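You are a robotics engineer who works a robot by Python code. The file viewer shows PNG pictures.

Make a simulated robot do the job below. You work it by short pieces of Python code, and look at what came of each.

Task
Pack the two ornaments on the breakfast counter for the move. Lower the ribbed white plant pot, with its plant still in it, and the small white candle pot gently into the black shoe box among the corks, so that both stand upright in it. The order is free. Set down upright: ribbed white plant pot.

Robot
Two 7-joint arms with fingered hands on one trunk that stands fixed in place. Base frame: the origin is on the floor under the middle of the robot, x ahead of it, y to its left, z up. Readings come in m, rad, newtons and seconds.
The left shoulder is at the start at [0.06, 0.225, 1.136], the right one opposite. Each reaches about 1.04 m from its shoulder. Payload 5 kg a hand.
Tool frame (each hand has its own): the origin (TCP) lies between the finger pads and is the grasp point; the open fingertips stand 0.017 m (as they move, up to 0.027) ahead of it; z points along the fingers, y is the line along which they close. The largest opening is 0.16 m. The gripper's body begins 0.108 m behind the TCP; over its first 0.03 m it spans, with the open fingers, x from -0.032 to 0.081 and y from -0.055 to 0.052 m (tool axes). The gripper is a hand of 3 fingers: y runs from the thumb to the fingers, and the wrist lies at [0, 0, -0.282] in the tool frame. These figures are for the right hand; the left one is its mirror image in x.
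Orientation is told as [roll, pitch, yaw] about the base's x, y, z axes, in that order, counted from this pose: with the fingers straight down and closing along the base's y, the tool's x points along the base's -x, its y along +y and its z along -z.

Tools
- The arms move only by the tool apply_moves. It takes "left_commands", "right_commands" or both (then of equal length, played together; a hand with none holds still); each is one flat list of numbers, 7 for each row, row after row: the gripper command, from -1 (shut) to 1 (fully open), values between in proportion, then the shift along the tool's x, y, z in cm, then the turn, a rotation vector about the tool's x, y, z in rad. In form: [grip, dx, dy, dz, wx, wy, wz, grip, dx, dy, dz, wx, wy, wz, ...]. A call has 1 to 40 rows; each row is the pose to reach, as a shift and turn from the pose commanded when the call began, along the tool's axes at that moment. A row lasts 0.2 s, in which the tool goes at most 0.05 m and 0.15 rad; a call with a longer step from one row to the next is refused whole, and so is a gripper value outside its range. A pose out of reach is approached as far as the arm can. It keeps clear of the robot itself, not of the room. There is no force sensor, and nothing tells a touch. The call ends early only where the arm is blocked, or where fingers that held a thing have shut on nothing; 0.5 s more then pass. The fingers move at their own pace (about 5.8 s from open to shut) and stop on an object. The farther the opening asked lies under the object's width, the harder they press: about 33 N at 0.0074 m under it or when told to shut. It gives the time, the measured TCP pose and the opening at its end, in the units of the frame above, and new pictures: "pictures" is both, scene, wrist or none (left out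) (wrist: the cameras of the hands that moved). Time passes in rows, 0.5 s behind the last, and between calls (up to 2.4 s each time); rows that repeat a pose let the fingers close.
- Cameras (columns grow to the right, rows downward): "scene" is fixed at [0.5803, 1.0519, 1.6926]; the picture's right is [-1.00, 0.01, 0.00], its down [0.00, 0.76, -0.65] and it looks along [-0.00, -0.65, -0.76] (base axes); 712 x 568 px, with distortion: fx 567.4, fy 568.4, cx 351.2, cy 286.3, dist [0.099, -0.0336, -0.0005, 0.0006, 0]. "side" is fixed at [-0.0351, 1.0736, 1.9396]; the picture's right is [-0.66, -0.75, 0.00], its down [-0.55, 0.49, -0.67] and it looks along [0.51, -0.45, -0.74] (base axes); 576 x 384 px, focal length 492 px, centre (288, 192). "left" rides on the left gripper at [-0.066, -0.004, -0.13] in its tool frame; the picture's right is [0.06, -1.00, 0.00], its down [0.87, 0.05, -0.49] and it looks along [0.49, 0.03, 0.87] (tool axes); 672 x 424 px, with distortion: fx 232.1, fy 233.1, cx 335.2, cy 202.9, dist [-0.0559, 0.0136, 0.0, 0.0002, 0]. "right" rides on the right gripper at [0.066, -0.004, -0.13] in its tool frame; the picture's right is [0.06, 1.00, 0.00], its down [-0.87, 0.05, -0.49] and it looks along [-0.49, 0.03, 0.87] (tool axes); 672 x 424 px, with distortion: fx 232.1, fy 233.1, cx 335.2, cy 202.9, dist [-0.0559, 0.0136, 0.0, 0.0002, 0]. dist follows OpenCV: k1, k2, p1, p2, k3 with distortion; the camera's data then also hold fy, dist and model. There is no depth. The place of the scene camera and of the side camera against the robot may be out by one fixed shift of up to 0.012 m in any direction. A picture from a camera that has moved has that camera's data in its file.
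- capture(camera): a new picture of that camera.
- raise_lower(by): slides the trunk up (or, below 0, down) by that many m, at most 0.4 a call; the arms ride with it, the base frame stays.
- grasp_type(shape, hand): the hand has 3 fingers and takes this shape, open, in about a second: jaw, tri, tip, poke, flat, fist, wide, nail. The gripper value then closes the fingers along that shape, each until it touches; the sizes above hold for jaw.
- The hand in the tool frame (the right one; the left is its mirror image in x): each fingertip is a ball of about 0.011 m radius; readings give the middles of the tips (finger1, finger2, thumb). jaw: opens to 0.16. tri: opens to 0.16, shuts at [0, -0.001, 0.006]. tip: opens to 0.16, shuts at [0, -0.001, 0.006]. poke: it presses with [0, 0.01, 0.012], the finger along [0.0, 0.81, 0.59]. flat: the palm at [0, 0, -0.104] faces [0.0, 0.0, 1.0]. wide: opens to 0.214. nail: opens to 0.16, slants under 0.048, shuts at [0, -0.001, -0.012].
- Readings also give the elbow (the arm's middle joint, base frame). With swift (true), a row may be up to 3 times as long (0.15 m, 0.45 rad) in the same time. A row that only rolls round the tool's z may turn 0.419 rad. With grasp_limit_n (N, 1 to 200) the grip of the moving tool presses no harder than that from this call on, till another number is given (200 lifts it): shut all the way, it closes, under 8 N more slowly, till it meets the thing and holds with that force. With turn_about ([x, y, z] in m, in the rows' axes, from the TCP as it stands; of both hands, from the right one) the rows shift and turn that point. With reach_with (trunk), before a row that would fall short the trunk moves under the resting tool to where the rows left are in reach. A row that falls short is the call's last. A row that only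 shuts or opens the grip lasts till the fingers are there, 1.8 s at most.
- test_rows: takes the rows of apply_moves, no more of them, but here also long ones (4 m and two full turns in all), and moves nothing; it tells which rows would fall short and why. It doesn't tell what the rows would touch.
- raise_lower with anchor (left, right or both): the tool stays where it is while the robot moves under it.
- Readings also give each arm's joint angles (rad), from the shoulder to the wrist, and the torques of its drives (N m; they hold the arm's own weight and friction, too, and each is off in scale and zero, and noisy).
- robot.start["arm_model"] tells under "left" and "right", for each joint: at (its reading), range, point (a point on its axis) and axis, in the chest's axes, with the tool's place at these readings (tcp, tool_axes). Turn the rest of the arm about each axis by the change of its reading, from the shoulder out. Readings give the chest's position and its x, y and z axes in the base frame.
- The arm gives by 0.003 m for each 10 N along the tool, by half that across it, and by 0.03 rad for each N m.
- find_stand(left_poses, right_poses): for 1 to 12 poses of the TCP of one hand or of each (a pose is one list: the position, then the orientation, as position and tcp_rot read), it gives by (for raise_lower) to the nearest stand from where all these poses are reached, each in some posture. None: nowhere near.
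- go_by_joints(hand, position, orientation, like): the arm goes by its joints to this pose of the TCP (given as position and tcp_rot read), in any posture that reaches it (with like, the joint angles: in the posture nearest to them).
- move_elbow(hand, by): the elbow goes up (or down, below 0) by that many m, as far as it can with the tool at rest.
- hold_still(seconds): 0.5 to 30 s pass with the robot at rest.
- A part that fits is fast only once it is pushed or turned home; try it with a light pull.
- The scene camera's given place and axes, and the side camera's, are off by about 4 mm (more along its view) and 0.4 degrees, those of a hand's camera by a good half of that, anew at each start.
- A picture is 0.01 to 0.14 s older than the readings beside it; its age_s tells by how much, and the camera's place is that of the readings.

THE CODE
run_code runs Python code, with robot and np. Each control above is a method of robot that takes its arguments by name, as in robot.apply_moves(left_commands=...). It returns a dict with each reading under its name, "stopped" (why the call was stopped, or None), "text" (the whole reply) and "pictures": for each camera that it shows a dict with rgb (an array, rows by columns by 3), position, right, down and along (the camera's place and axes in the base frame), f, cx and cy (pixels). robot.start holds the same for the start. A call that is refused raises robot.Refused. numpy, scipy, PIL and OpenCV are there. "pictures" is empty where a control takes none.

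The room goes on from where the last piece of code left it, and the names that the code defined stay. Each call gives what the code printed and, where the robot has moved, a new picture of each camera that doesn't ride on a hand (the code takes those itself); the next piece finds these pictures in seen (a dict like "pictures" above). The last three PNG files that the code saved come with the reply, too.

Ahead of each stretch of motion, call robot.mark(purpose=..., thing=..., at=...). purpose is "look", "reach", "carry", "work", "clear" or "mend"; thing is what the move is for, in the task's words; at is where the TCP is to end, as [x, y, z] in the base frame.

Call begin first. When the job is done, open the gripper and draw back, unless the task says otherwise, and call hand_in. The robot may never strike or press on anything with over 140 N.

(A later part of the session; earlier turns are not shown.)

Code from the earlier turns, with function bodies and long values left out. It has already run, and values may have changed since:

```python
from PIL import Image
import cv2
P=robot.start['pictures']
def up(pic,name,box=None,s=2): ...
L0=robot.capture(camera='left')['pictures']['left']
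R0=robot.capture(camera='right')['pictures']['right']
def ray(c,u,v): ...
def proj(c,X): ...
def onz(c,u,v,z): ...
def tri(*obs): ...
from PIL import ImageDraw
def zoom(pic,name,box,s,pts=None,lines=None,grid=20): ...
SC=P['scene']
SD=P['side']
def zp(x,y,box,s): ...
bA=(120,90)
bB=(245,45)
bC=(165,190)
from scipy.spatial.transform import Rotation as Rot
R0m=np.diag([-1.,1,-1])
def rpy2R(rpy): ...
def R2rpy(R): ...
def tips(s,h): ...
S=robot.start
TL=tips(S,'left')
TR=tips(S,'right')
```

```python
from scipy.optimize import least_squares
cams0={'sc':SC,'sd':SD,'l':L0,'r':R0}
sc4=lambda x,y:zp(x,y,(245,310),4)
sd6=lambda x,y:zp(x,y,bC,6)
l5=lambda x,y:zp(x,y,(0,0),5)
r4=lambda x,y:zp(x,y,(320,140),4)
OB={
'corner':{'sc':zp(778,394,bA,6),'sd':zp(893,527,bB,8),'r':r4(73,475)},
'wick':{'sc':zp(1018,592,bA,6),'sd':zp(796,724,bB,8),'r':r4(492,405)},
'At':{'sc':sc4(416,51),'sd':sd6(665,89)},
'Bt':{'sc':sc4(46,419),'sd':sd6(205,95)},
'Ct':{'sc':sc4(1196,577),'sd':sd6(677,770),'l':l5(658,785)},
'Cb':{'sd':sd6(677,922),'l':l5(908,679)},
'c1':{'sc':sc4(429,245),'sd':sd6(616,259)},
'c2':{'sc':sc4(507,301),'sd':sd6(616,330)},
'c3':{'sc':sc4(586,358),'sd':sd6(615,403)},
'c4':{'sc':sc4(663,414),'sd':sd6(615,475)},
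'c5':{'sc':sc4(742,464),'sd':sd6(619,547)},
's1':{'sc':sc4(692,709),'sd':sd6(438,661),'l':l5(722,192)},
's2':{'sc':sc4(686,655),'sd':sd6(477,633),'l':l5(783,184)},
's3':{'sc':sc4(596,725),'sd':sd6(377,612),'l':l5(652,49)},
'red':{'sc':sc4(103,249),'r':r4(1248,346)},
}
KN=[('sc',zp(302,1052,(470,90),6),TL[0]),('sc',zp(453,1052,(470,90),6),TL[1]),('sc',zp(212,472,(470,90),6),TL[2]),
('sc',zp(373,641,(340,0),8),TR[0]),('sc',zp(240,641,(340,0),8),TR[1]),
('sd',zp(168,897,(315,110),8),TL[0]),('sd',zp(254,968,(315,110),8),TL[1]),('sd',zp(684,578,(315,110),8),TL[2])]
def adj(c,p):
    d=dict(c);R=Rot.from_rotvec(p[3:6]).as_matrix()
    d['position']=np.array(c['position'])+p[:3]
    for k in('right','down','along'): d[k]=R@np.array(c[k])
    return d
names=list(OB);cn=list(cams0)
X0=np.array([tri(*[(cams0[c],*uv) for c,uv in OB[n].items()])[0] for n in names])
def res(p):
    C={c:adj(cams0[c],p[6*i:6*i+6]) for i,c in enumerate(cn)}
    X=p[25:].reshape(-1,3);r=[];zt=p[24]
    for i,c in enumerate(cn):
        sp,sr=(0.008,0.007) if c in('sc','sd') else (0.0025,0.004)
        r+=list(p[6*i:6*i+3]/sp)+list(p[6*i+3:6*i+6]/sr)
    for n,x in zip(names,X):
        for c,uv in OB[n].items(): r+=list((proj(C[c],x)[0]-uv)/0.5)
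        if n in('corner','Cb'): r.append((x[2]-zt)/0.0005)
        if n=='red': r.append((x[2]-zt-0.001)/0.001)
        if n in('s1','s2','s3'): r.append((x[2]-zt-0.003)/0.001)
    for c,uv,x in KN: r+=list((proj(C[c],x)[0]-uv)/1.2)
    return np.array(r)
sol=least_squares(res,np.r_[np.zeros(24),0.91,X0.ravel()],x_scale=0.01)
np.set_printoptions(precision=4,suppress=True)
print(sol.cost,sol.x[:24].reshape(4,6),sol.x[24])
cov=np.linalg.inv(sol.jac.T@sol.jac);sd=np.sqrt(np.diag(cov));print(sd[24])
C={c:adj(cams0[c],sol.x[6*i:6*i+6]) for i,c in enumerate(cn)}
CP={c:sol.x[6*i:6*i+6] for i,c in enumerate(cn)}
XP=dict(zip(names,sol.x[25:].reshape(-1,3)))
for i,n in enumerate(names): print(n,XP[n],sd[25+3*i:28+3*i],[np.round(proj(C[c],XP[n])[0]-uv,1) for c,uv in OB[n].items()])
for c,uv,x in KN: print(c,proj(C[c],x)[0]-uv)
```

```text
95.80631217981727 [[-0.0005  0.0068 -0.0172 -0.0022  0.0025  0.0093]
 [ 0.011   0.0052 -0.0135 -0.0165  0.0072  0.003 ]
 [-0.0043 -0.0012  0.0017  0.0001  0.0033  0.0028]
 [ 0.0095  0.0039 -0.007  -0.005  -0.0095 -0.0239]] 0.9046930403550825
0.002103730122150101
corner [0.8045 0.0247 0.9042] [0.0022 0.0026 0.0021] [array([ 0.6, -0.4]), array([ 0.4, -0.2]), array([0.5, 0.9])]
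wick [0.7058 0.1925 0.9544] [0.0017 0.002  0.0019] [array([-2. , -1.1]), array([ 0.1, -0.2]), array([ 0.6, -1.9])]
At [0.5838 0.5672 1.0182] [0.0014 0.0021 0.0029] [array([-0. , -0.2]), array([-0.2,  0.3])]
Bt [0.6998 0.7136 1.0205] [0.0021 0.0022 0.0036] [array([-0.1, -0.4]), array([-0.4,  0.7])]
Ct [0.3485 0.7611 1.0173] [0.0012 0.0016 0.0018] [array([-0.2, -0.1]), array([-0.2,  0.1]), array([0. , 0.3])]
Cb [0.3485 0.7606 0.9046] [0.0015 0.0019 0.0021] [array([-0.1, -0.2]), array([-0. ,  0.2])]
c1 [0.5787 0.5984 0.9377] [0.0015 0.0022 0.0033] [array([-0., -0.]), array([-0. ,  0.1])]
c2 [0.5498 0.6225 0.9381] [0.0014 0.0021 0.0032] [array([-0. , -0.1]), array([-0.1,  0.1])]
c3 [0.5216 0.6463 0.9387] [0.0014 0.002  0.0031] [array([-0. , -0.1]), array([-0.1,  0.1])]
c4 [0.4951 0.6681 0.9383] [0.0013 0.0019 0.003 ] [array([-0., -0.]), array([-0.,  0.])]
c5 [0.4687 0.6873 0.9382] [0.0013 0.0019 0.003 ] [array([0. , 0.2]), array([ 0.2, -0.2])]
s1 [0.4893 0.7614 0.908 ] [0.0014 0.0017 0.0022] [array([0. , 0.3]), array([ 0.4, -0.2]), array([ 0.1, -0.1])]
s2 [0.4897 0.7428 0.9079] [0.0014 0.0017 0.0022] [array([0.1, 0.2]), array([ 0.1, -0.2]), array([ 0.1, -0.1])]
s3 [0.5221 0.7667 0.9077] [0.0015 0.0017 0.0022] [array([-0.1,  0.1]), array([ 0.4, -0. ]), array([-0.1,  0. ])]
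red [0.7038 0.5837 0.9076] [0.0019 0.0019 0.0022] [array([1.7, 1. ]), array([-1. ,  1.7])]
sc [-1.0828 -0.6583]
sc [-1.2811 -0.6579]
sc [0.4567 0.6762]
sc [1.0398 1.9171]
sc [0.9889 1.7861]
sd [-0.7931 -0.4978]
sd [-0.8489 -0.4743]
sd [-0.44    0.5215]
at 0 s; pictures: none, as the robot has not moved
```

```python
OB['red']={'sc':sc4(103,249),'r':r4(1141,381)}
X0=np.array([tri(*[(cams0[c],*uv) for c,uv in OB[n].items()])[0] for n in names])
sol=least_squares(res,np.r_[np.zeros(24),0.91,X0.ravel()],x_scale=0.01)
print(sol.cost,sol.x[:24].reshape(4,6),sol.x[24])
cov=np.linalg.inv(sol.jac.T@sol.jac);sd=np.sqrt(np.diag(cov));print(sd[24])
C={c:adj(cams0[c],sol.x[6*i:6*i+6]) for i,c in enumerate(cn)}
CP={c:sol.x[6*i:6*i+6] for i,c in enumerate(cn)}
XP=dict(zip(names,sol.x[25:].reshape(-1,3)))
for i,n in enumerate(names): print(n,XP[n],sd[25+3*i:28+3*i],[np.round(proj(C[c],XP[n])[0]-uv,1) for c,uv in OB[n].items()])
for c,uv,x in KN: print(c,proj(C[c],x)[0]-uv)
ZT=sol.x[24]
print('A bottom by right',onz(C['r'],*r4(1302,161),ZT))
print('D top',onz(C['sd'],*sd6(118,781),XP['Ct'][2]),'Db',onz(C['sd'],*sd6(165,935),ZT))
```

```text
11.97411048865124 [[ 0.0084  0.0011 -0.0044  0.0131  0.0019 -0.0021]
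 [ 0.0094 -0.0015 -0.0069 -0.0044  0.0043  0.0008]
 [-0.0022 -0.0017  0.0025 -0.      0.0007  0.0008]
 [ 0.0009 -0.0002  0.0034  0.0028 -0.0039 -0.0001]] 0.9010368435169671
0.002137045498817314
corner [0.8028 0.0307 0.9011] [0.0022 0.0026 0.0022] [array([0.2, 0.3]), array([0.1, 0.1]), array([-0.2,  0.3])]
wick [0.7011 0.2017 0.9566] [0.0016 0.002  0.0019] [array([-0.1, -0.3]), array([-0.3,  0.2]), array([ 0. , -0.2])]
At [0.5874 0.5664 1.0158] [0.0014 0.0021 0.0029] [array([0. , 0.1]), array([ 0. , -0.1])]
Bt [0.707  0.7115 1.0173] [0.0021 0.0021 0.0036] [array([-0. , -0.1]), array([-0.1,  0.1])]
Ct [0.3509 0.7634 1.0152] [0.0012 0.0016 0.0018] [array([-0.4, -0.3]), array([-0.5,  0.5]), array([0. , 0.4])]
Cb [0.3515 0.7631 0.901 ] [0.0015 0.0019 0.0022] [array([ 0. , -0.1]), array([-0.1,  0.1])]
c1 [0.5827 0.5989 0.9345] [0.0015 0.0021 0.0033] [array([0. , 0.1]), array([ 0.1, -0.2])]
c2 [0.5537 0.6233 0.9349] [0.0014 0.002  0.0032] [array([0., 0.]), array([ 0., -0.])]
c3 [0.5254 0.6473 0.9355] [0.0014 0.0019 0.0031] [array([0., 0.]), array([ 0., -0.])]
c4 [0.4988 0.6696 0.9351] [0.0014 0.0019 0.0031] [array([-0., -0.]), array([-0.,  0.])]
c5 [0.4722 0.6891 0.9351] [0.0013 0.0019 0.003 ] [array([0. , 0.1]), array([ 0.1, -0.2])]
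s1 [0.4937 0.7639 0.9044] [0.0014 0.0017 0.0022] [array([0.1, 0.2]), array([ 0.3, -0.1]), array([ 0.1, -0.2])]
s2 [0.4941 0.7451 0.9042] [0.0014 0.0017 0.0022] [array([0.1, 0.1]), array([ 0.1, -0.1]), array([ 0.1, -0.1])]
s3 [0.5271 0.769  0.9042] [0.0015 0.0017 0.0022] [array([0. , 0.1]), array([0.3, 0.1]), array([ 0. , -0.1])]
red [0.7124 0.5793 0.9015] [0.0019 0.0019 0.0023] [array([ 0. , -0.1]), array([0.1, 0.1])]
sc [ 0.3248 -0.3885]
sc [-0.1786 -0.6028]
sc [0.7061 0.088 ]
sc [ 0.0682 -0.1434]
sc [ 0.0313 -0.1635]
sd [-0.4619 -0.4855]
sd [-0.5098 -0.5278]
sd [-0.2284 -0.2152]
A bottom by right [0.5892 0.5713 0.901 ]
D top [0.4728 0.9073 1.0152] Db [0.4713 0.9082 0.901 ]
at 0 s; pictures: none, as the robot has not moved
```

```python
def circ(x,y,z,r,n=200):
    t=np.linspace(0,2*np.pi,n);return np.stack([x+r*np.cos(t),y+r*np.sin(t),z+0*t],1)
def dcirc(c,uv,x,y,z,r):
    p=onz(c,*uv,z);q=np.array([x,y,z]);d=p-q;q=q+d/np.linalg.norm(d)*r
    return np.linalg.norm(proj(c,q)[0]-uv)*np.sign(np.linalg.norm(d)-r)
a6=lambda x,y:zp(x,y,bA,6);b8=lambda x,y:zp(x,y,bB,8)
ctop=[('sc',a6(*p)) for p in[(888,565),(905,520),(960,483),(1025,471),(1090,484),(1128,515),(1140,555)]]+[('sd',b8(*p)) for p in[(690,692),(710,655),(750,632),(800,627)]]+[('r',r4(*p)) for p in[(412,455),(430,488),(475,502),(520,496)]]
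cbot=[('sc',a6(*p)) for p in[(960,762),(1025,785),(1090,770),(1130,730)]]+[('sd',b8(*p)) for p in[(710,860),(790,894),(860,868)]]+[('r',r4(*p)) for p in[(385,315),(420,283),(465,271)]]
def fitpot(top,bot,p0):
    f=lambda p:[dcirc(C[c],np.array(uv),p[0],p[1],p[2],p[3]) for c,uv in top]+[dcirc(C[c],np.array(uv),p[0],p[1],ZT+0.003,p[4]) for c,uv in bot]
    s=least_squares(f,p0,x_scale=0.01);print(s.x,np.round(s.fun,1));return s.x
cand=fitpot(ctop,cbot,[0.70,0.2,0.97,0.035,0.033])
ptop=[('sc',a6(*p)) for p in[(196,545),(208,598),(250,645),(320,670),(400,673),(480,661),(560,630),(620,580),(640,530),(615,455)]]+[('sd',b8(*p)) for p in[(205,430),(240,490),(310,522),(370,527),(480,503),(535,440),(225,378)]]
pbot=[('sc',a6(*p)) for p in[(380,962),(430,988),(500,995),(580,980),(650,938),(680,890)]]+[('sd',b8(*p)) for p in[(245,755),(300,792),(370,803),(440,790),(495,745)]]+[('r',r4(*p)) for p in[(403,565),(440,525),(490,509)]]
plant=fitpot(ptop,pbot,[0.84,0.29,1.02,0.06,0.05])
Ls=[circ(*cand[:4]),circ(cand[0],cand[1],ZT+.003,cand[4]),circ(*plant[:4]),circ(plant[0],plant[1],ZT+.003,plant[4])]
zoom(C['sc'],'a.png',(120,90,330,270),6,lines=Ls)
zoom(C['sd'],'b.png',(245,45,385,170),8,lines=Ls)
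zoom(C['r'],'c.png',(320,140,672,360),4,lines=Ls)
```

```text
[0.7006 0.2022 0.9725 0.0403 0.034 ] [-0.  -0.4 -0.3 -0.   0.1 -0.2 -0.1 -0.  -0.5 -0.3 -0.2 -0.1  0.9  0.5
  0.1 -0.5  0.3  0.2  0.1 -0.2  0.3  0.3  0.  -0.2 -0.1]
[0.8608 0.2748 1.041  0.062  0.0552] [ 0.4 -0.1  0.4  0.  -0.6 -0.5  0.1  0.6  0.2 -0.4 -0.5 -0.1  0.1 -0.2
  0.   0.2 -0.5 -0.3  0.1  0.   0.2  0.1 -0.7  0.1  0.5  0.5  0.7  0.3
  0.1  0.2 -1. ]
at 0 s; pictures: a.png, b.png, c.png
```

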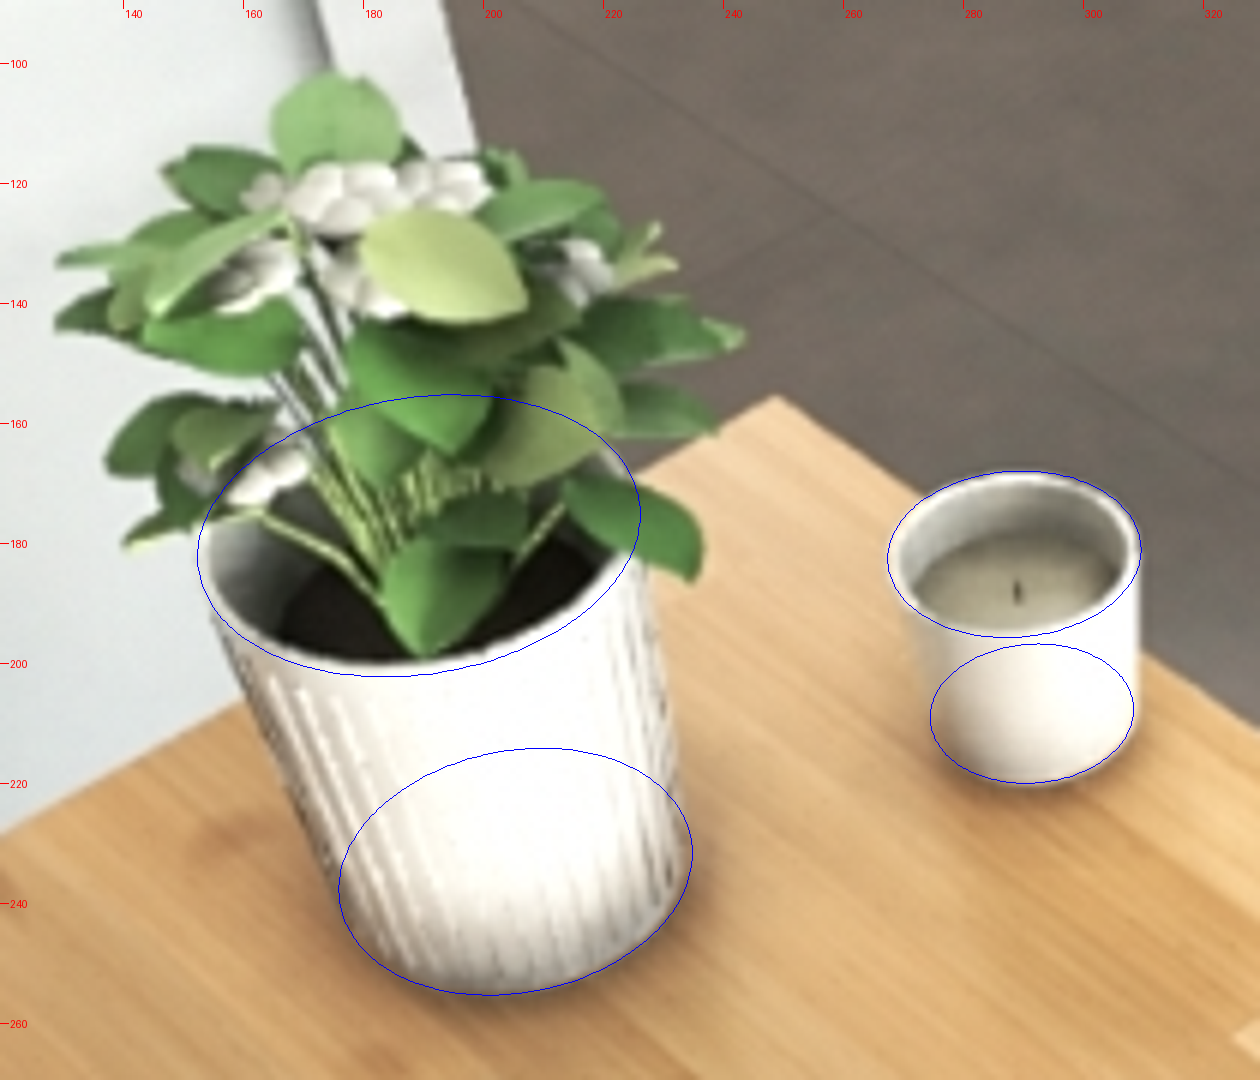

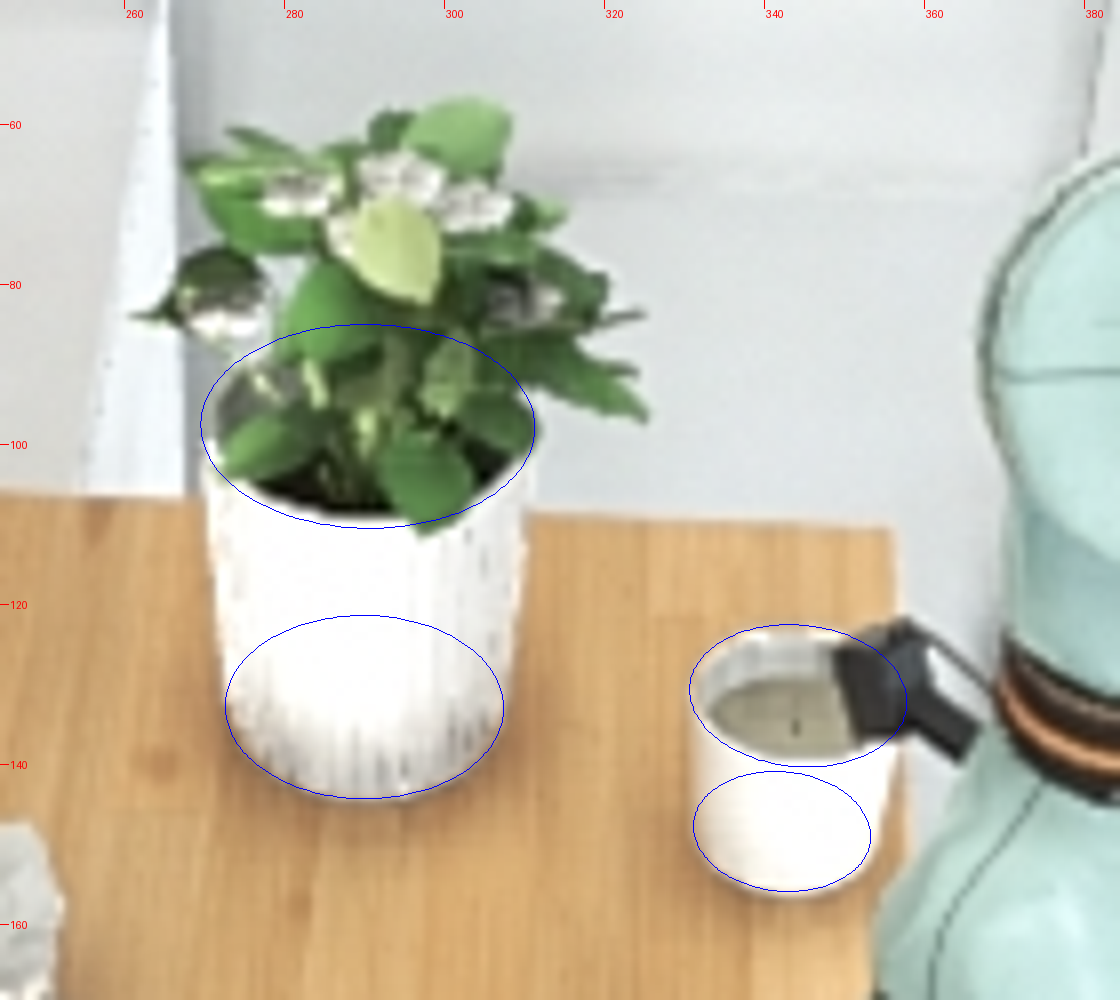

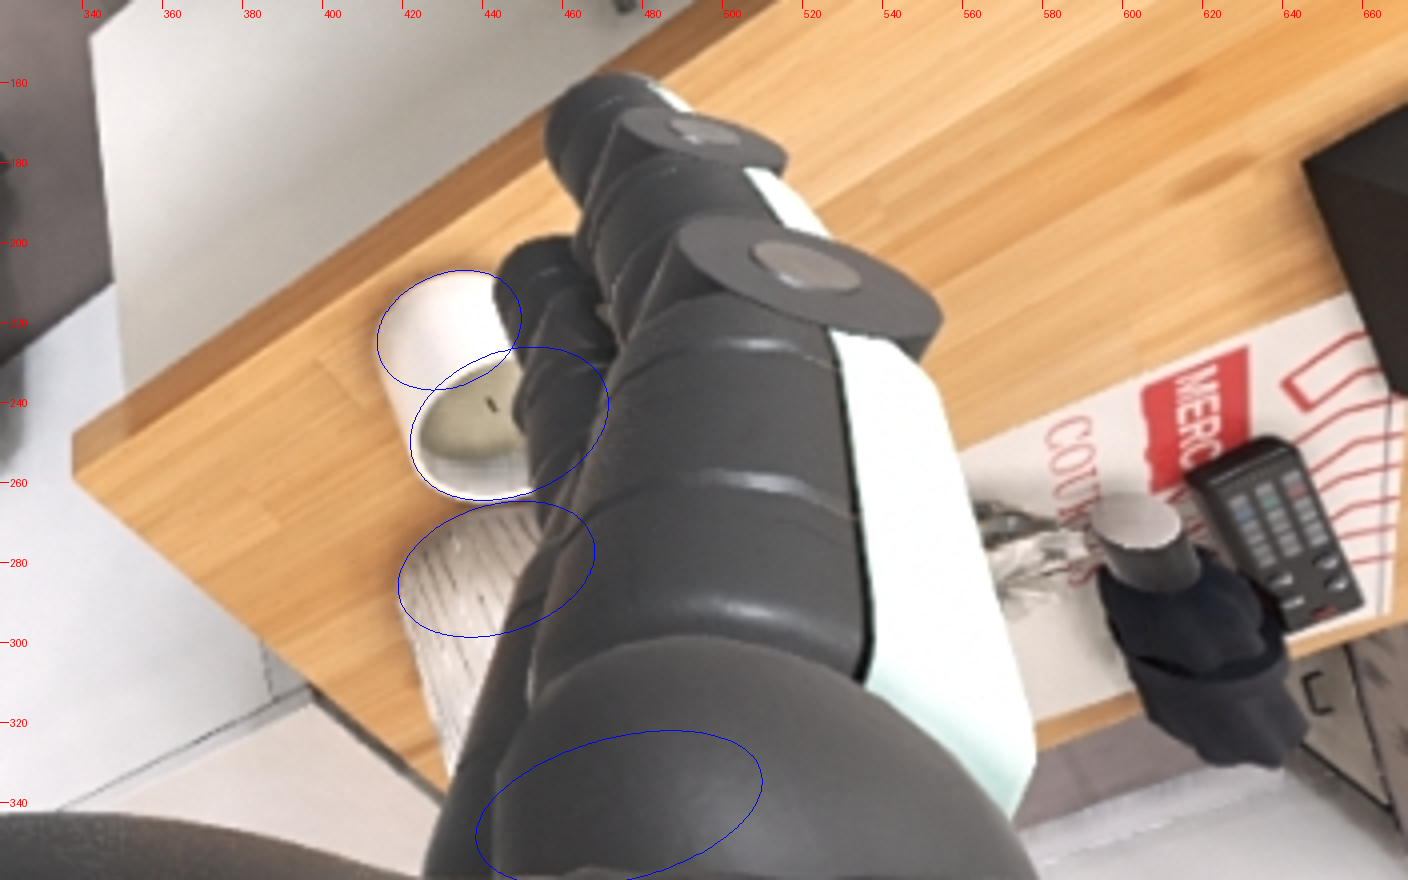

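```python
pc=np.array([plant[0],plant[1],ZT])
def show(n,a,b):
    X,e=tri((C['sc'],*a6(*a)),(C['sd'],*b8(*b)));d=X-pc
    print(n,a,b,'r %.3f az %.0f h %.3f'%(np.hypot(d[0],d[1]),np.degrees(np.arctan2(d[1],d[0]))%360,d[2]),e[0])
scl=[(525,305),(335,120),(425,657),(693,580),(455,452),(123,545),(718,432),(744,338),(678,266),(660,225),(55,263),(55,325),(160,170),(500,152),(580,268),(440,185),(340,198),(600,195),(490,478),(615,440)]
sdl=[(428,302),(460,130),(222,475),(425,533),(290,355),(130,316),(535,440),(648,420),(640,372),(645,315),(567,212),(607,290),(225,130),(187,165),(525,300),(470,205),(400,175),(445,412),(380,115),(530,255)]
for a in scl:
    for b in sdl:
        X,e=tri((C['sc'],*a6(*a)),(C['sd'],*b8(*b)));d=X-pc
        if e[0]<0.0018 and np.hypot(d[0],d[1])<0.13 and d[2]>0.12: show('',a,b)
A_=np.array([0.588,0.568]);C_=XP['Ct'][:2];U=(C_-A_)/np.linalg.norm(C_-A_);V=np.array([U[1],-U[0]])
bx=lambda p:np.array([(p[:2]-A_)@U,(p[:2]-A_)@V,p[2]-ZT])
print(U,V,np.degrees(np.arctan2(U[1],U[0])))
for n in('At','Bt','Ct','c1','c2','c3','c4','c5'):print(n,bx(XP[n]))
print('D',bx(onz(C['sd'],*sd6(118,781),1.0155)))
for p in[(278,264),(271,338),(263,409),(255,483),(243,555)]: print(bx(onz(C['sd'],*sd6(*p),0.935)))
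print(bx(onz(C['sc'],*sc4(1043,683),0.935)),bx(onz(C['l'],*l5(287,294),0.935)))
print(bx(onz(C['sc'],*sc4(703,464),0.935))-bx(onz(C['sc'],*sc4(781,464),0.935)))
print('crumple',tri((C['sc'],189,290),(C['sd'],248,149)))
zoom(C['sc'],'a.png',(440,0,712,290),4)
zoom(C['sd'],'b.png',(310,0,576,250),5)
```

```text
(525, 305) (428, 302) r 0.053 az 161 h 0.229 0.0007
 (335, 120) (460, 130) r 0.052 az 280 h 0.239 0.0001
 (335, 120) (380, 115) r 0.011 az 154 h 0.277 0.0006
 (425, 657) (222, 475) r 0.092 az 104 h 0.173 0.001
 (693, 580) (425, 533) r 0.102 az 150 h 0.167 0.0008
 (455, 452) (290, 355) r 0.081 az 119 h 0.225 0.0004
 (123, 545) (130, 316) r 0.086 az 50 h 0.189 0.0003
 (744, 338) (648, 420) r 0.106 az 211 h 0.166 0.0002
 (678, 266) (428, 302) r 0.125 az 147 h 0.280 0.0006
 (660, 225) (645, 315) r 0.100 az 227 h 0.191 0.0004
 (660, 225) (525, 300) r 0.088 az 175 h 0.246 0.0015
 (55, 263) (225, 130) r 0.074 az 4 h 0.232 0.0006
 (55, 325) (187, 165) r 0.075 az 20 h 0.228 0.0005
 (160, 170) (380, 115) r 0.092 az 316 h 0.214 0.0008
 (500, 152) (567, 212) r 0.076 az 249 h 0.216 0.0009
 (500, 152) (400, 175) r 0.072 az 146 h 0.293 0.001
 (580, 268) (645, 315) r 0.116 az 254 h 0.152 0.0017
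 (580, 268) (525, 300) r 0.060 az 203 h 0.212 0.0004
 (440, 185) (567, 212) r 0.099 az 270 h 0.187 0.0007
 (440, 185) (470, 205) r 0.035 az 232 h 0.234 0.0008
 (340, 198) (400, 175) r 0.016 az 276 h 0.239 0.0
 (600, 195) (530, 255) r 0.069 az 191 h 0.243 0.0002
 (490, 478) (445, 412) r 0.029 az 237 h 0.141 0.0011
 (615, 440) (535, 440) r 0.063 az 216 h 0.143 0.0
 (615, 440) (445, 412) r 0.072 az 160 h 0.194 0.0013
[-0.7717  0.636 ] [0.636  0.7717] 140.50243133044458
At [-0.0006 -0.0016  0.1148]
Bt [-0.0005  0.1864  0.1163]
Ct [ 0.3072 -0.      0.1142]
c1 [0.0237 0.0205 0.0335]
c2 [0.0616 0.0208 0.0339]
c3 [0.0988 0.0214 0.0344]
c4 [0.1334 0.0216 0.0341]
c5 [0.1664 0.0198 0.034 ]
D [0.3048 0.1886 0.1145]
[0.0233 0.1638 0.034 ]
[0.0619 0.1639 0.034 ]
[0.0974 0.1645 0.034 ]
[0.133  0.1649 0.034 ]
[0.1662 0.167  0.034 ]
[0.2858 0.0208 0.034 ] [0.2837 0.1668 0.034 ]
[-0.0214  0.0176 -0.    ]
crumple (array([0.8543, 0.4463, 0.9431]), [0.0011, 0.0011])
at 0 s; pictures: a.png, b.png
```

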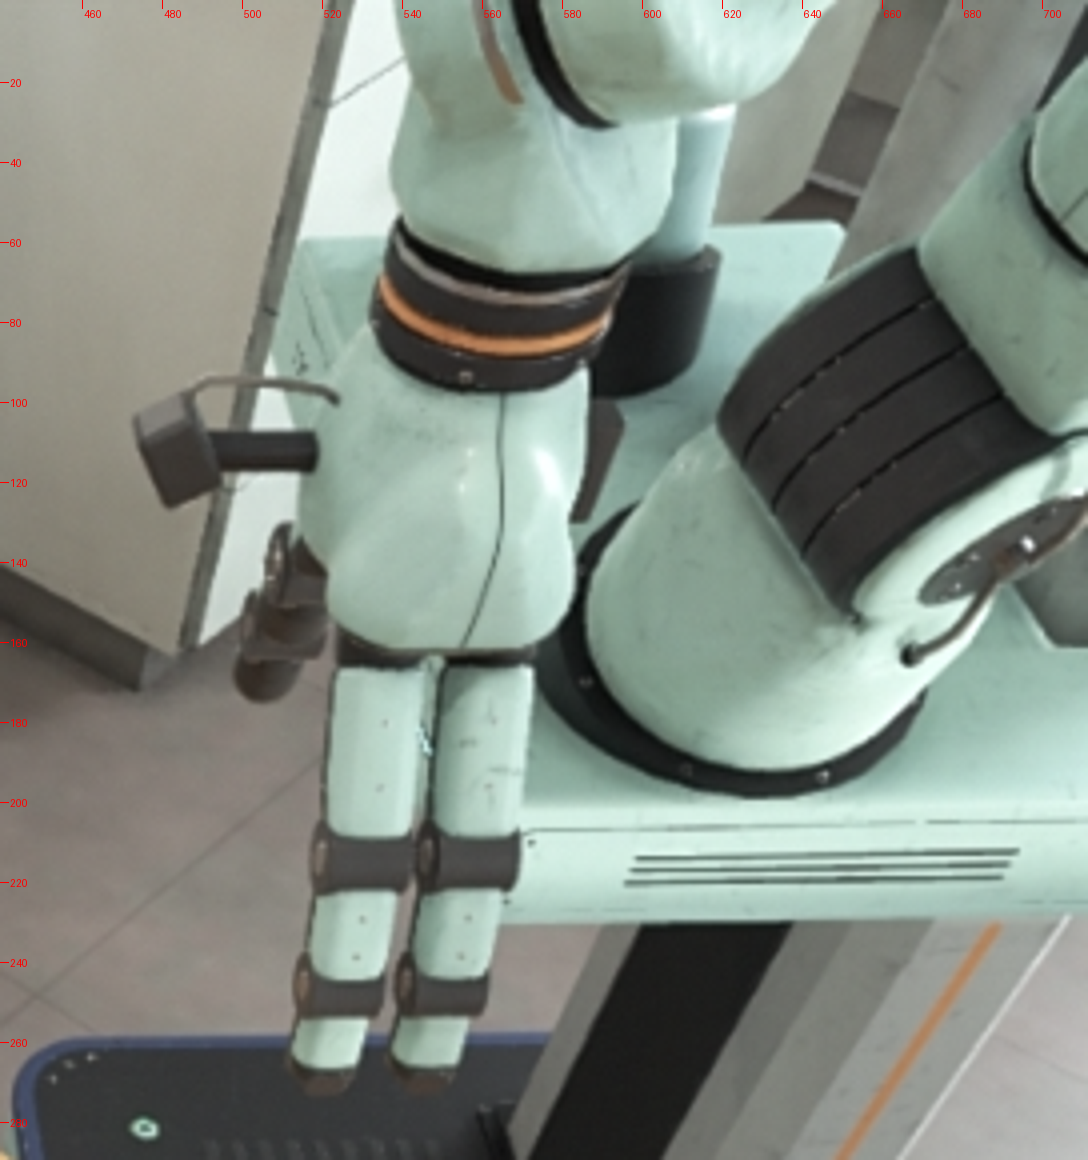

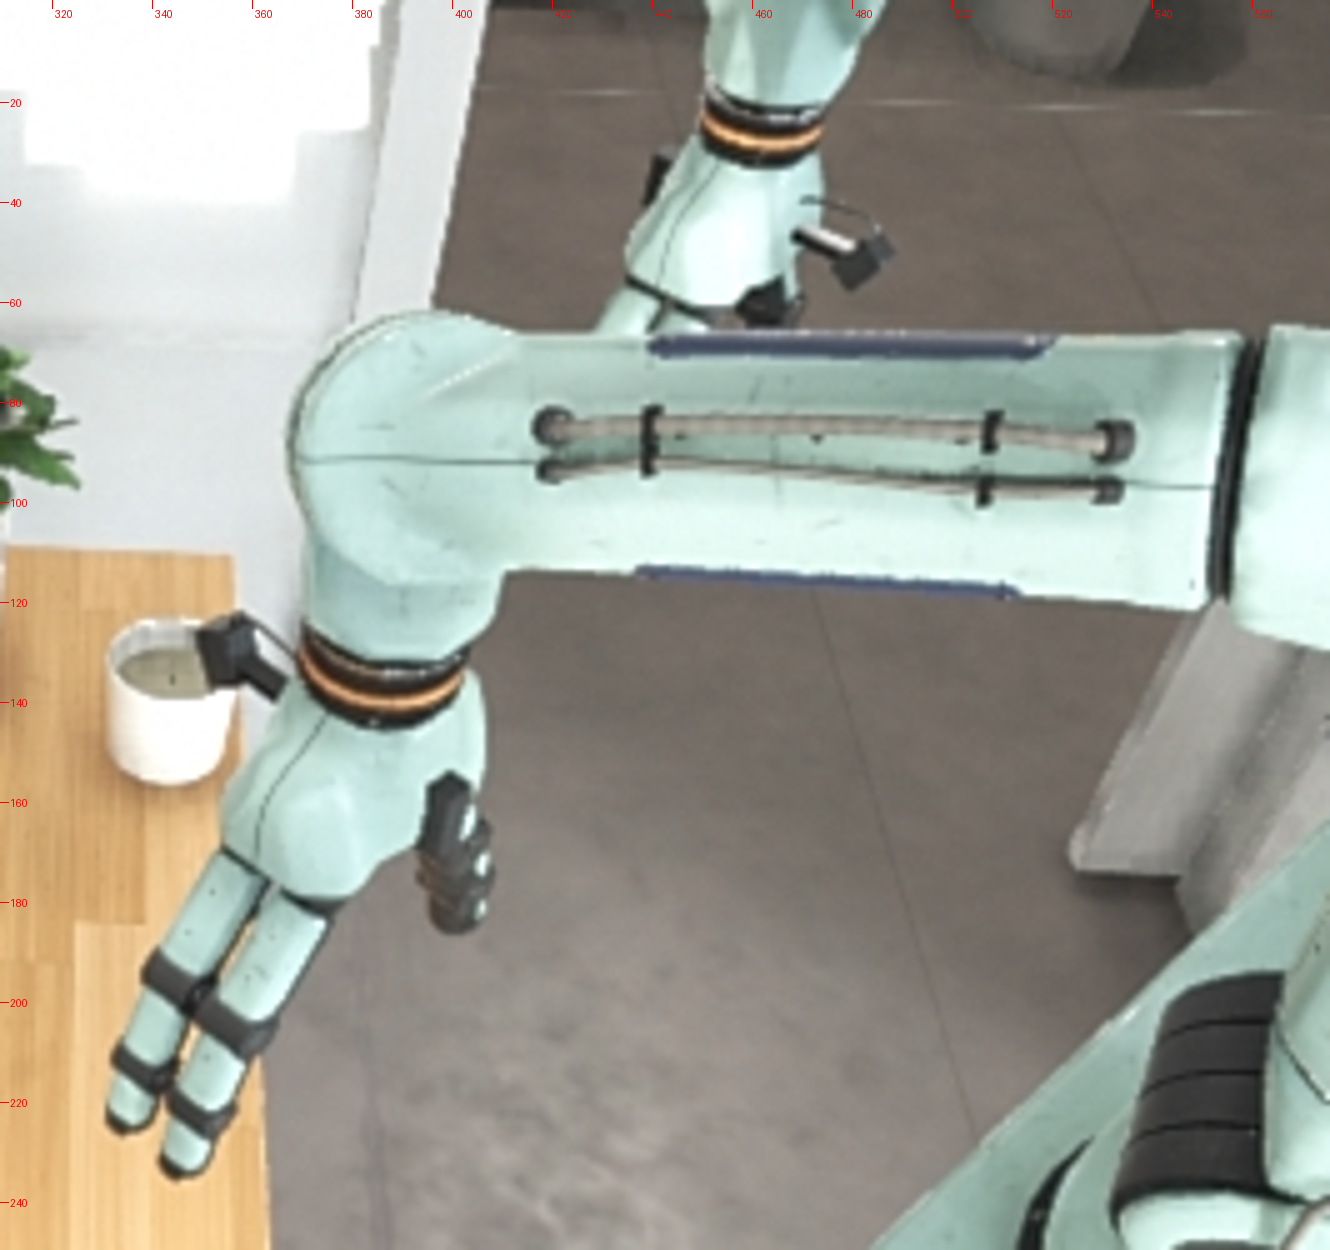

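```python
def toolpt(cam,s,u,v,xt,h='left'):
    R=rpy2R(s[h+'_tcp_rot']);p=np.array(s[h+'_position']);o,r=ray(cam,u,v);o=R.T@(o-p);r=R.T@r
    return o+r*(xt-o[0])/r[0]
for xt in(-0.027,-0.029):
  for uv in[(349,346),(305,411)]: print('finger',toolpt(L0,S,uv[0]/2,uv[1]/2,xt))
for uv in[(981,356),(1012,420)]: print('thumb',toolpt(L0,S,uv[0]/2,uv[1]/2,-0.014))
def ori(yaw,tilt):  # heading yaw (deg); tilt from straight down toward the heading (deg)
    return rpy2R([0,-np.radians(tilt),np.radians(yaw)])
def B(u,v,h): return np.r_[A_+u*U+v*V,ZT+h]
def pose(p,R): return list(map(float,np.r_[p,R2rpy(R)]))
poses=[pose([0.7006,0.2022,ZT+0.043],ori(0,20)),pose(B(.085,.093,.046),ori(50.5,20)),pose(B(.085,.093,.2),ori(50.5,20)),
pose([0.861,0.275,ZT+.117],ori(0,68)),pose([0.72,0.275,ZT+.175],ori(0,68)),pose([0.861,0.275,ZT+.27],ori(0,68)),pose(B(.205,.093,.12),ori(50.5,68)),pose(B(.205,.093,.27),ori(50.5,68))]
print(ori(0,68))
print(robot.find_stand(left_poses=poses)['text'])
```

```text
finger [-0.027   0.0845 -0.0164]
finger [-0.027   0.0709 -0.0523]
finger [-0.029   0.0801 -0.022 ]
finger [-0.029   0.0672 -0.0562]
thumb [-0.014  -0.084  -0.0167]
thumb [-0.014  -0.072  -0.0485]
[[-0.3746  0.      0.9272]
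 [ 0.      1.      0.    ]
 [-0.9272  0.     -0.3746]]
by: 0.0
at 0 s; pictures: scene, side
```

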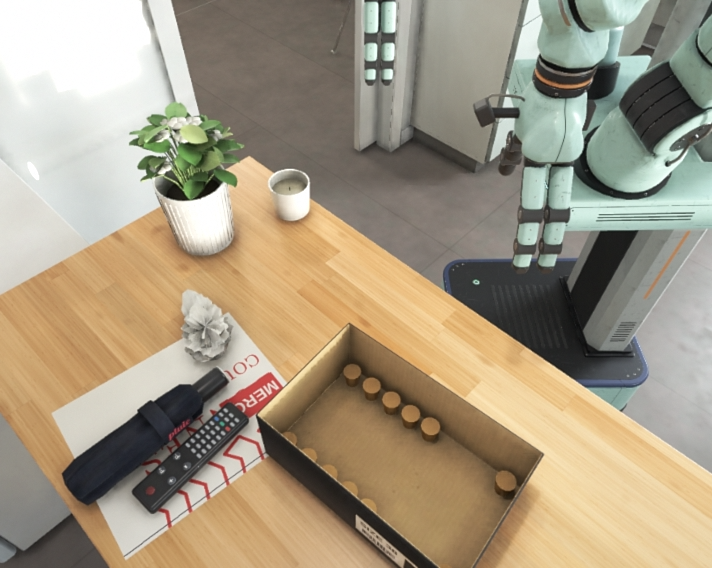

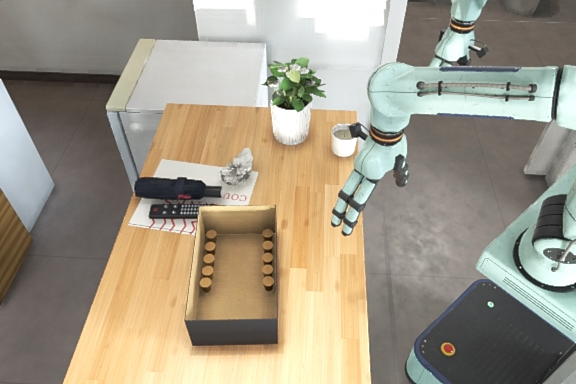

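```python
from scipy.spatial.transform import Slerp
from scipy.ndimage import gaussian_filter1d
cmd={'p':np.array(S['left_position']),'R':rpy2R(S['left_tcp_rot']),'g':1.0}
gw=lambda w:float(np.clip(w/0.08-1,-1,1))
def path(wps,vmax=0.04,wmax=0.12,blend=0.025,acc=0.012,dec=0.008,start=None):
    """wps: (p,R,g). Rounded polyline with eased speed; returns absolute rows"""
    st=start or (cmd['p'],cmd['R'],cmd['g'])
    W=[st]+list(wps)
    Ps=np.array([w[0] for w in W],float);Rs=Rot.from_matrix([w[1] for w in W]);G=np.array([w[2] for w in W])
    seg=[max(np.linalg.norm(Ps[i+1]-Ps[i]),(Rs[i].inv()*Rs[i+1]).magnitude()*vmax/wmax,1e-4) for i in range(len(W)-1)]
    s=np.r_[0,np.cumsum(seg)];n=max(int(s[-1]/0.0005),10);ss=np.linspace(0,s[-1],n)
    Q=np.c_[np.stack([np.interp(ss,s,Ps[:,k]) for k in range(3)],1),(Rs[0].inv()*Slerp(s,Rs)(ss)).as_rotvec()]
    if blend>0 and len(W)>2:
        m=n-1;E=np.r_[2*Q[0]-Q[m:0:-1],Q,2*Q[-1]-Q[-2::-1]]
        Q=gaussian_filter1d(E,blend/(ss[1]-ss[0]),axis=0,mode='nearest')[m:m+n]
    mid=(ss[1:]+ss[:-1])/2
    v=np.minimum(vmax,np.minimum(np.sqrt(2*acc*mid),np.sqrt(2*dec*(s[-1]-mid))))
    t=np.r_[0,np.cumsum(np.diff(ss)/v)];N=int(np.ceil(t[-1]));sk=np.interp(np.arange(1,N+1)/N*t[-1],t,ss)
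    out=[]
    for x in sk:
        q=np.array([np.interp(x,ss,Q[:,k]) for k in range(6)])
        out.append((q[:3],(Rs[0]*Rot.from_rotvec(q[3:])).as_matrix(),float(np.interp(x,s,G))))
    out[-1]=(Ps[-1],W[-1][1],float(G[-1]))
    return out
def rows(ab):
    r=[]
    for p,R,g in ab:
        r+=[float(g)]+list(map(float,cmd['R'].T@(np.array(p)-cmd['p'])*100))+list(map(float,Rot.from_matrix(cmd['R'].T@R).as_rotvec()))
    return r
def go(ab,pictures='wrist',**kw):
    global last
    last=robot.apply_moves(left_commands=rows(ab),pictures=pictures,**kw)
    cmd.update(p=np.array(ab[-1][0],float),R=ab[-1][1],g=ab[-1][2])
    print(len(ab),'rows; stopped:',last['stopped'],'cmd',cmd['p'],R2rpy(cmd['R']))
    for k in('time_s','left_position','left_tcp_rot','left_width','left_fingertips','left_joint angles','left_joint torques','left_elbow','chest position'):print('  ',k,last.get(k))
    if last['stopped']: print(last['text']); raise RuntimeError('stopped')
    return last
def test(ab): print(robot.test_rows(left_commands=rows(ab))['text'])
Rc=ori(0,20);Pc=np.array([cand[0],cand[1],ZT+0.044]);Rb=ori(50.5,20)
gc=gw(0.115)
pre=Pc-Rc[:,2]*0.085
Rp=ori(0,68);Pp=np.array([plant[0],plant[1],ZT+.117]);Rq=ori(50.5,68)
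test([(Pc-Rc[:,2]*0.15,Rc,gc),(Pc,Rc,gc),(Pc+[-.03,0.01,.17],Rc,gc),(B(.09,.093,.21),Rb,gc),(B(.09,.093,.046),Rb,gc),(B(.09,.093,.2),Rb,gc),
(Pp-Rp[:,2]*0.15,Rp,1),(Pp,Rp,1),(Pp+[0,0,.15],Rp,1),(B(.205,.093,.27),Rq,1),(B(.205,.093,.12),Rq,1),(B(.205,.093,.12)-Rq[:,2]*0.17,Rq,1)])
```

```text
left hand would fall short: row 12 (row 12: joint 4 at its end (1 is at the shoulder); short by 0.016 m and 0.0 rad; the last pose is in reach with the trunk moved by -0.05 m; with reach_with the robot looks for a place from which the rows are in reach)
left fingertips at the last pose, as now bent (base frame): [[0.326, 0.715, 1.096], [0.319, 0.707, 1.068], [0.463, 0.594, 1.082]]
at 0 s; pictures: scene, side
```

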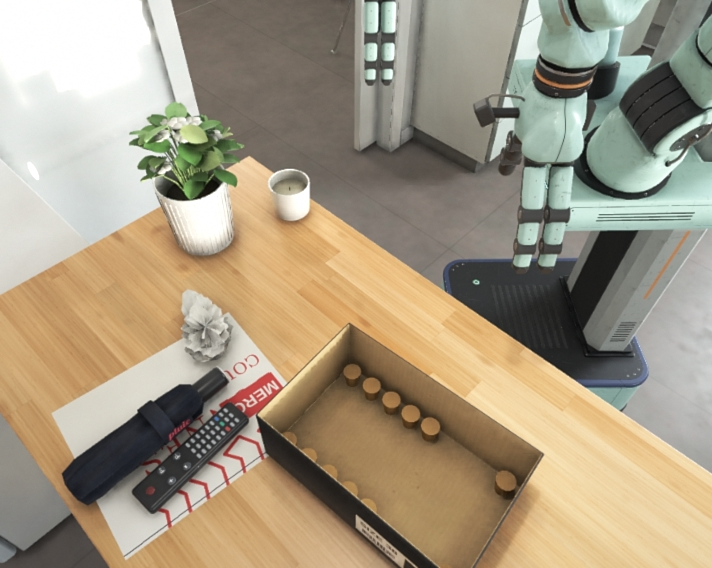

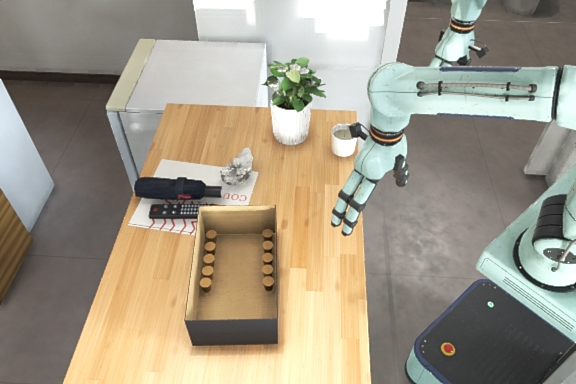

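```python
robot.mark(purpose='reach',thing='small white candle pot',at=list(map(float,Pc)))
ab=path([(Pc-Rc[:,2]*0.19,Rc,gc),(pre,Rc,gc)],vmax=0.045,blend=0.035)
s1=go(ab)
L1=s1['pictures']['left']
zoom(L1,'a.png',(0,0,672,424),2,lines=Ls,grid=50)
```

```text
16 rows; stopped: None cmd [0.6715 0.2022 1.0249] [ 0.     -0.3491  0.    ]
   time_s 3.8
   left_position [0.6724, 0.2025, 1.0238]
   left_tcp_rot [0.0, -0.347, 0.002]
   left_width 0.1143
   left_fingertips [[-0.0152, 0.0678, 0.0062], [0.015, 0.0676, 0.0061], [0.0, -0.0702, 0.0047]]
   left_joint angles [-0.028, 0.501, 0.152, 1.773, -0.962, 0.812, 1.995]
   left_joint torques [-7.43, -20.67, 4.6, -7.96, -0.57, -0.67, -0.1]
   left_elbow [0.286, 0.3273, 1.4534]
   chest position [-0.0009, 0.001, 1.1355]
at 4 s; pictures: scene, side, a.png
```

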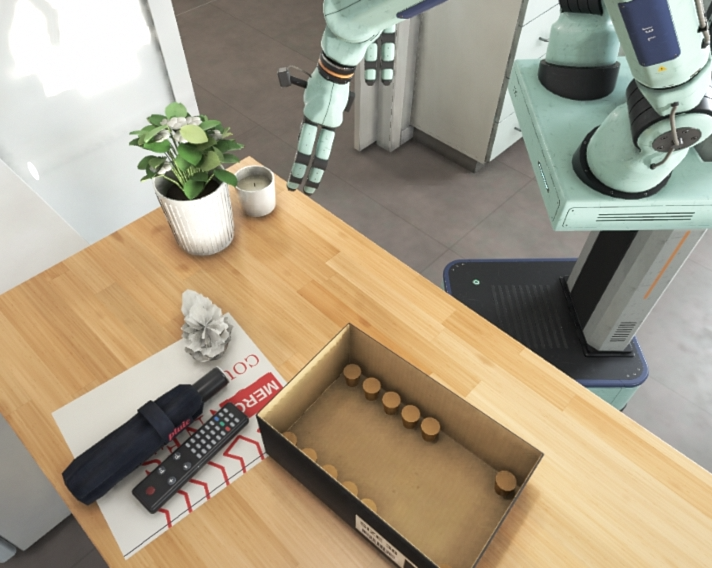

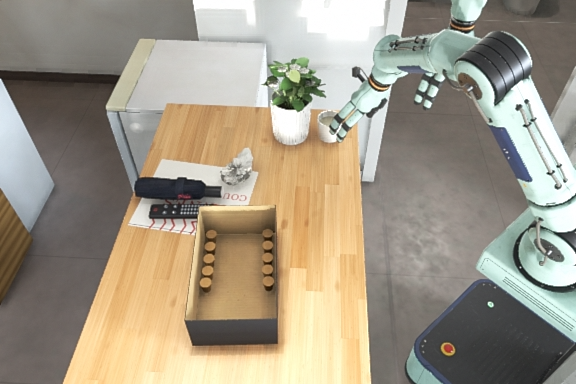

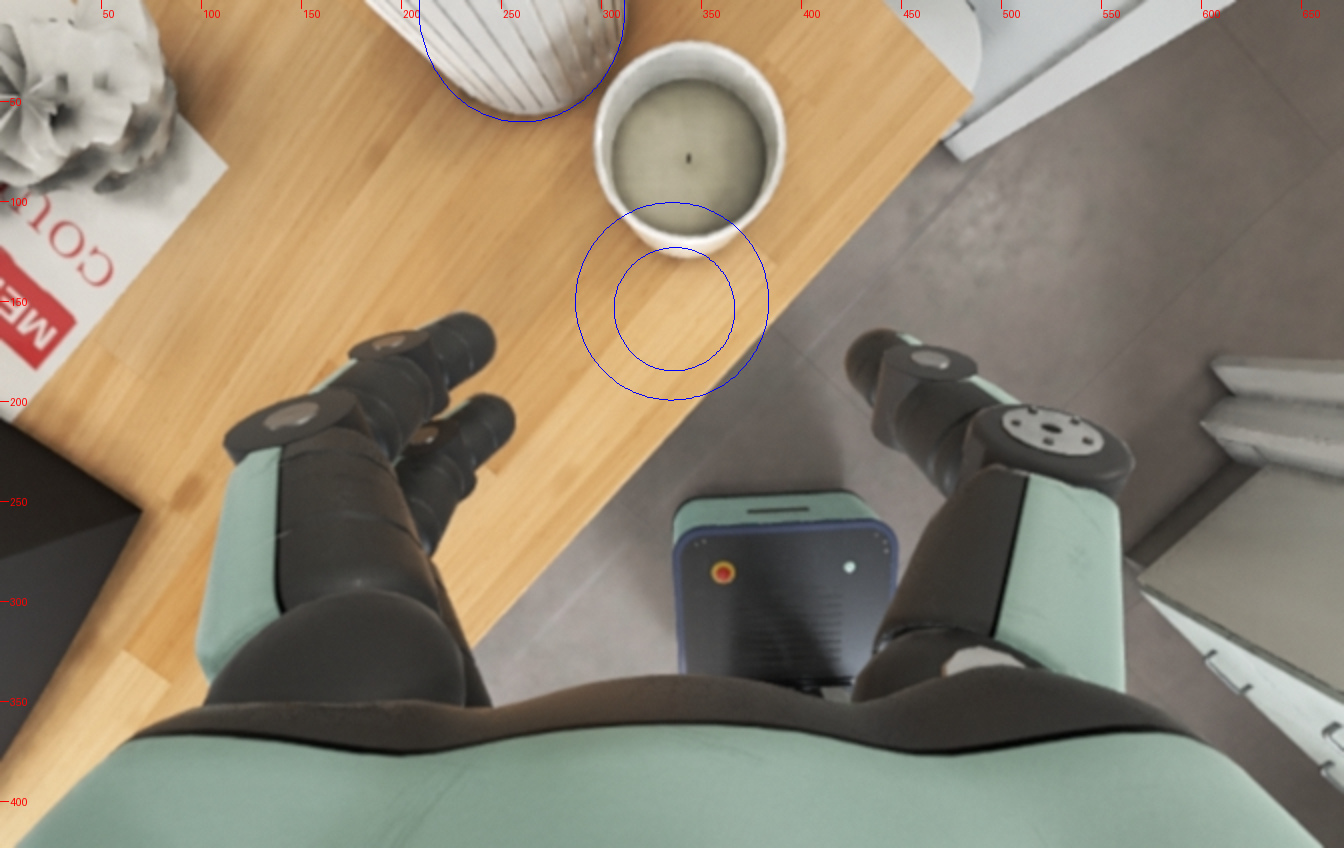

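```python
print('lowest TCP on the way',min(a[0][2] for a in ab))
def fix(pic,k): return adj(pic,CP[k])
def snap():
    return (fix(robot.capture(camera='scene')['pictures']['scene'],'sc'),fix(robot.capture(camera='side')['pictures']['side'],'sd'),robot.capture(camera='left')['pictures']['left'],fix(robot.capture(camera='right')['pictures']['right'],'r'))
sc,sd_,l,r=snap()
w=tri((sc,254.5,182.5),(l,344,78.7));print(w)
c_l=[onz(l,u/2-.5,v/2-.5,cand[2]) for u,v in[(594,145),(786,145),(692,41)]];print(c_l)
cand2=cand.copy();cand2[:2]=w[0][:2]
Ls=[circ(*cand2[:4]),circ(cand2[0],cand2[1],ZT+.003,cand[4]),circ(*plant[:4]),circ(plant[0],plant[1],ZT+.003,0.052)]
zoom(sc,'a.png',(120,90,330,270),6,lines=Ls,pts=tips(s1,'left'))
zoom(l,'b.png',(180,0,520,220),4,lines=Ls,pts=np.r_[tips(s1,'left'),[XP['corner']]])
zoom(r,'c.png',(320,140,672,360),4,lines=Ls,pts=tips(s1,'left'))
for uv in[(392,343),(292,414)]: print('finger',toolpt(L1,s1,uv[0]/2,uv[1]/2,-0.027))
for uv in[(930,359),(1052,429)]: print('thumb',toolpt(L1,s1,uv[0]/2,uv[1]/2,-0.014))
```

```text
lowest TCP on the way 1.0249107162837694
(array([0.7652, 0.1914, 0.9597]), [0.0032, 0.0032])
[array([0.7652, 0.2298, 0.9725]), array([0.7605, 0.1532, 0.9725]), array([0.8013, 0.1887, 0.9725])]
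finger [-0.027   0.0712 -0.0198]
finger [-0.027   0.0719 -0.0561]
thumb [-0.014  -0.0693 -0.02  ]
thumb [-0.014  -0.0769 -0.0553]
at 4 s; pictures: a.png, b.png, c.png
```

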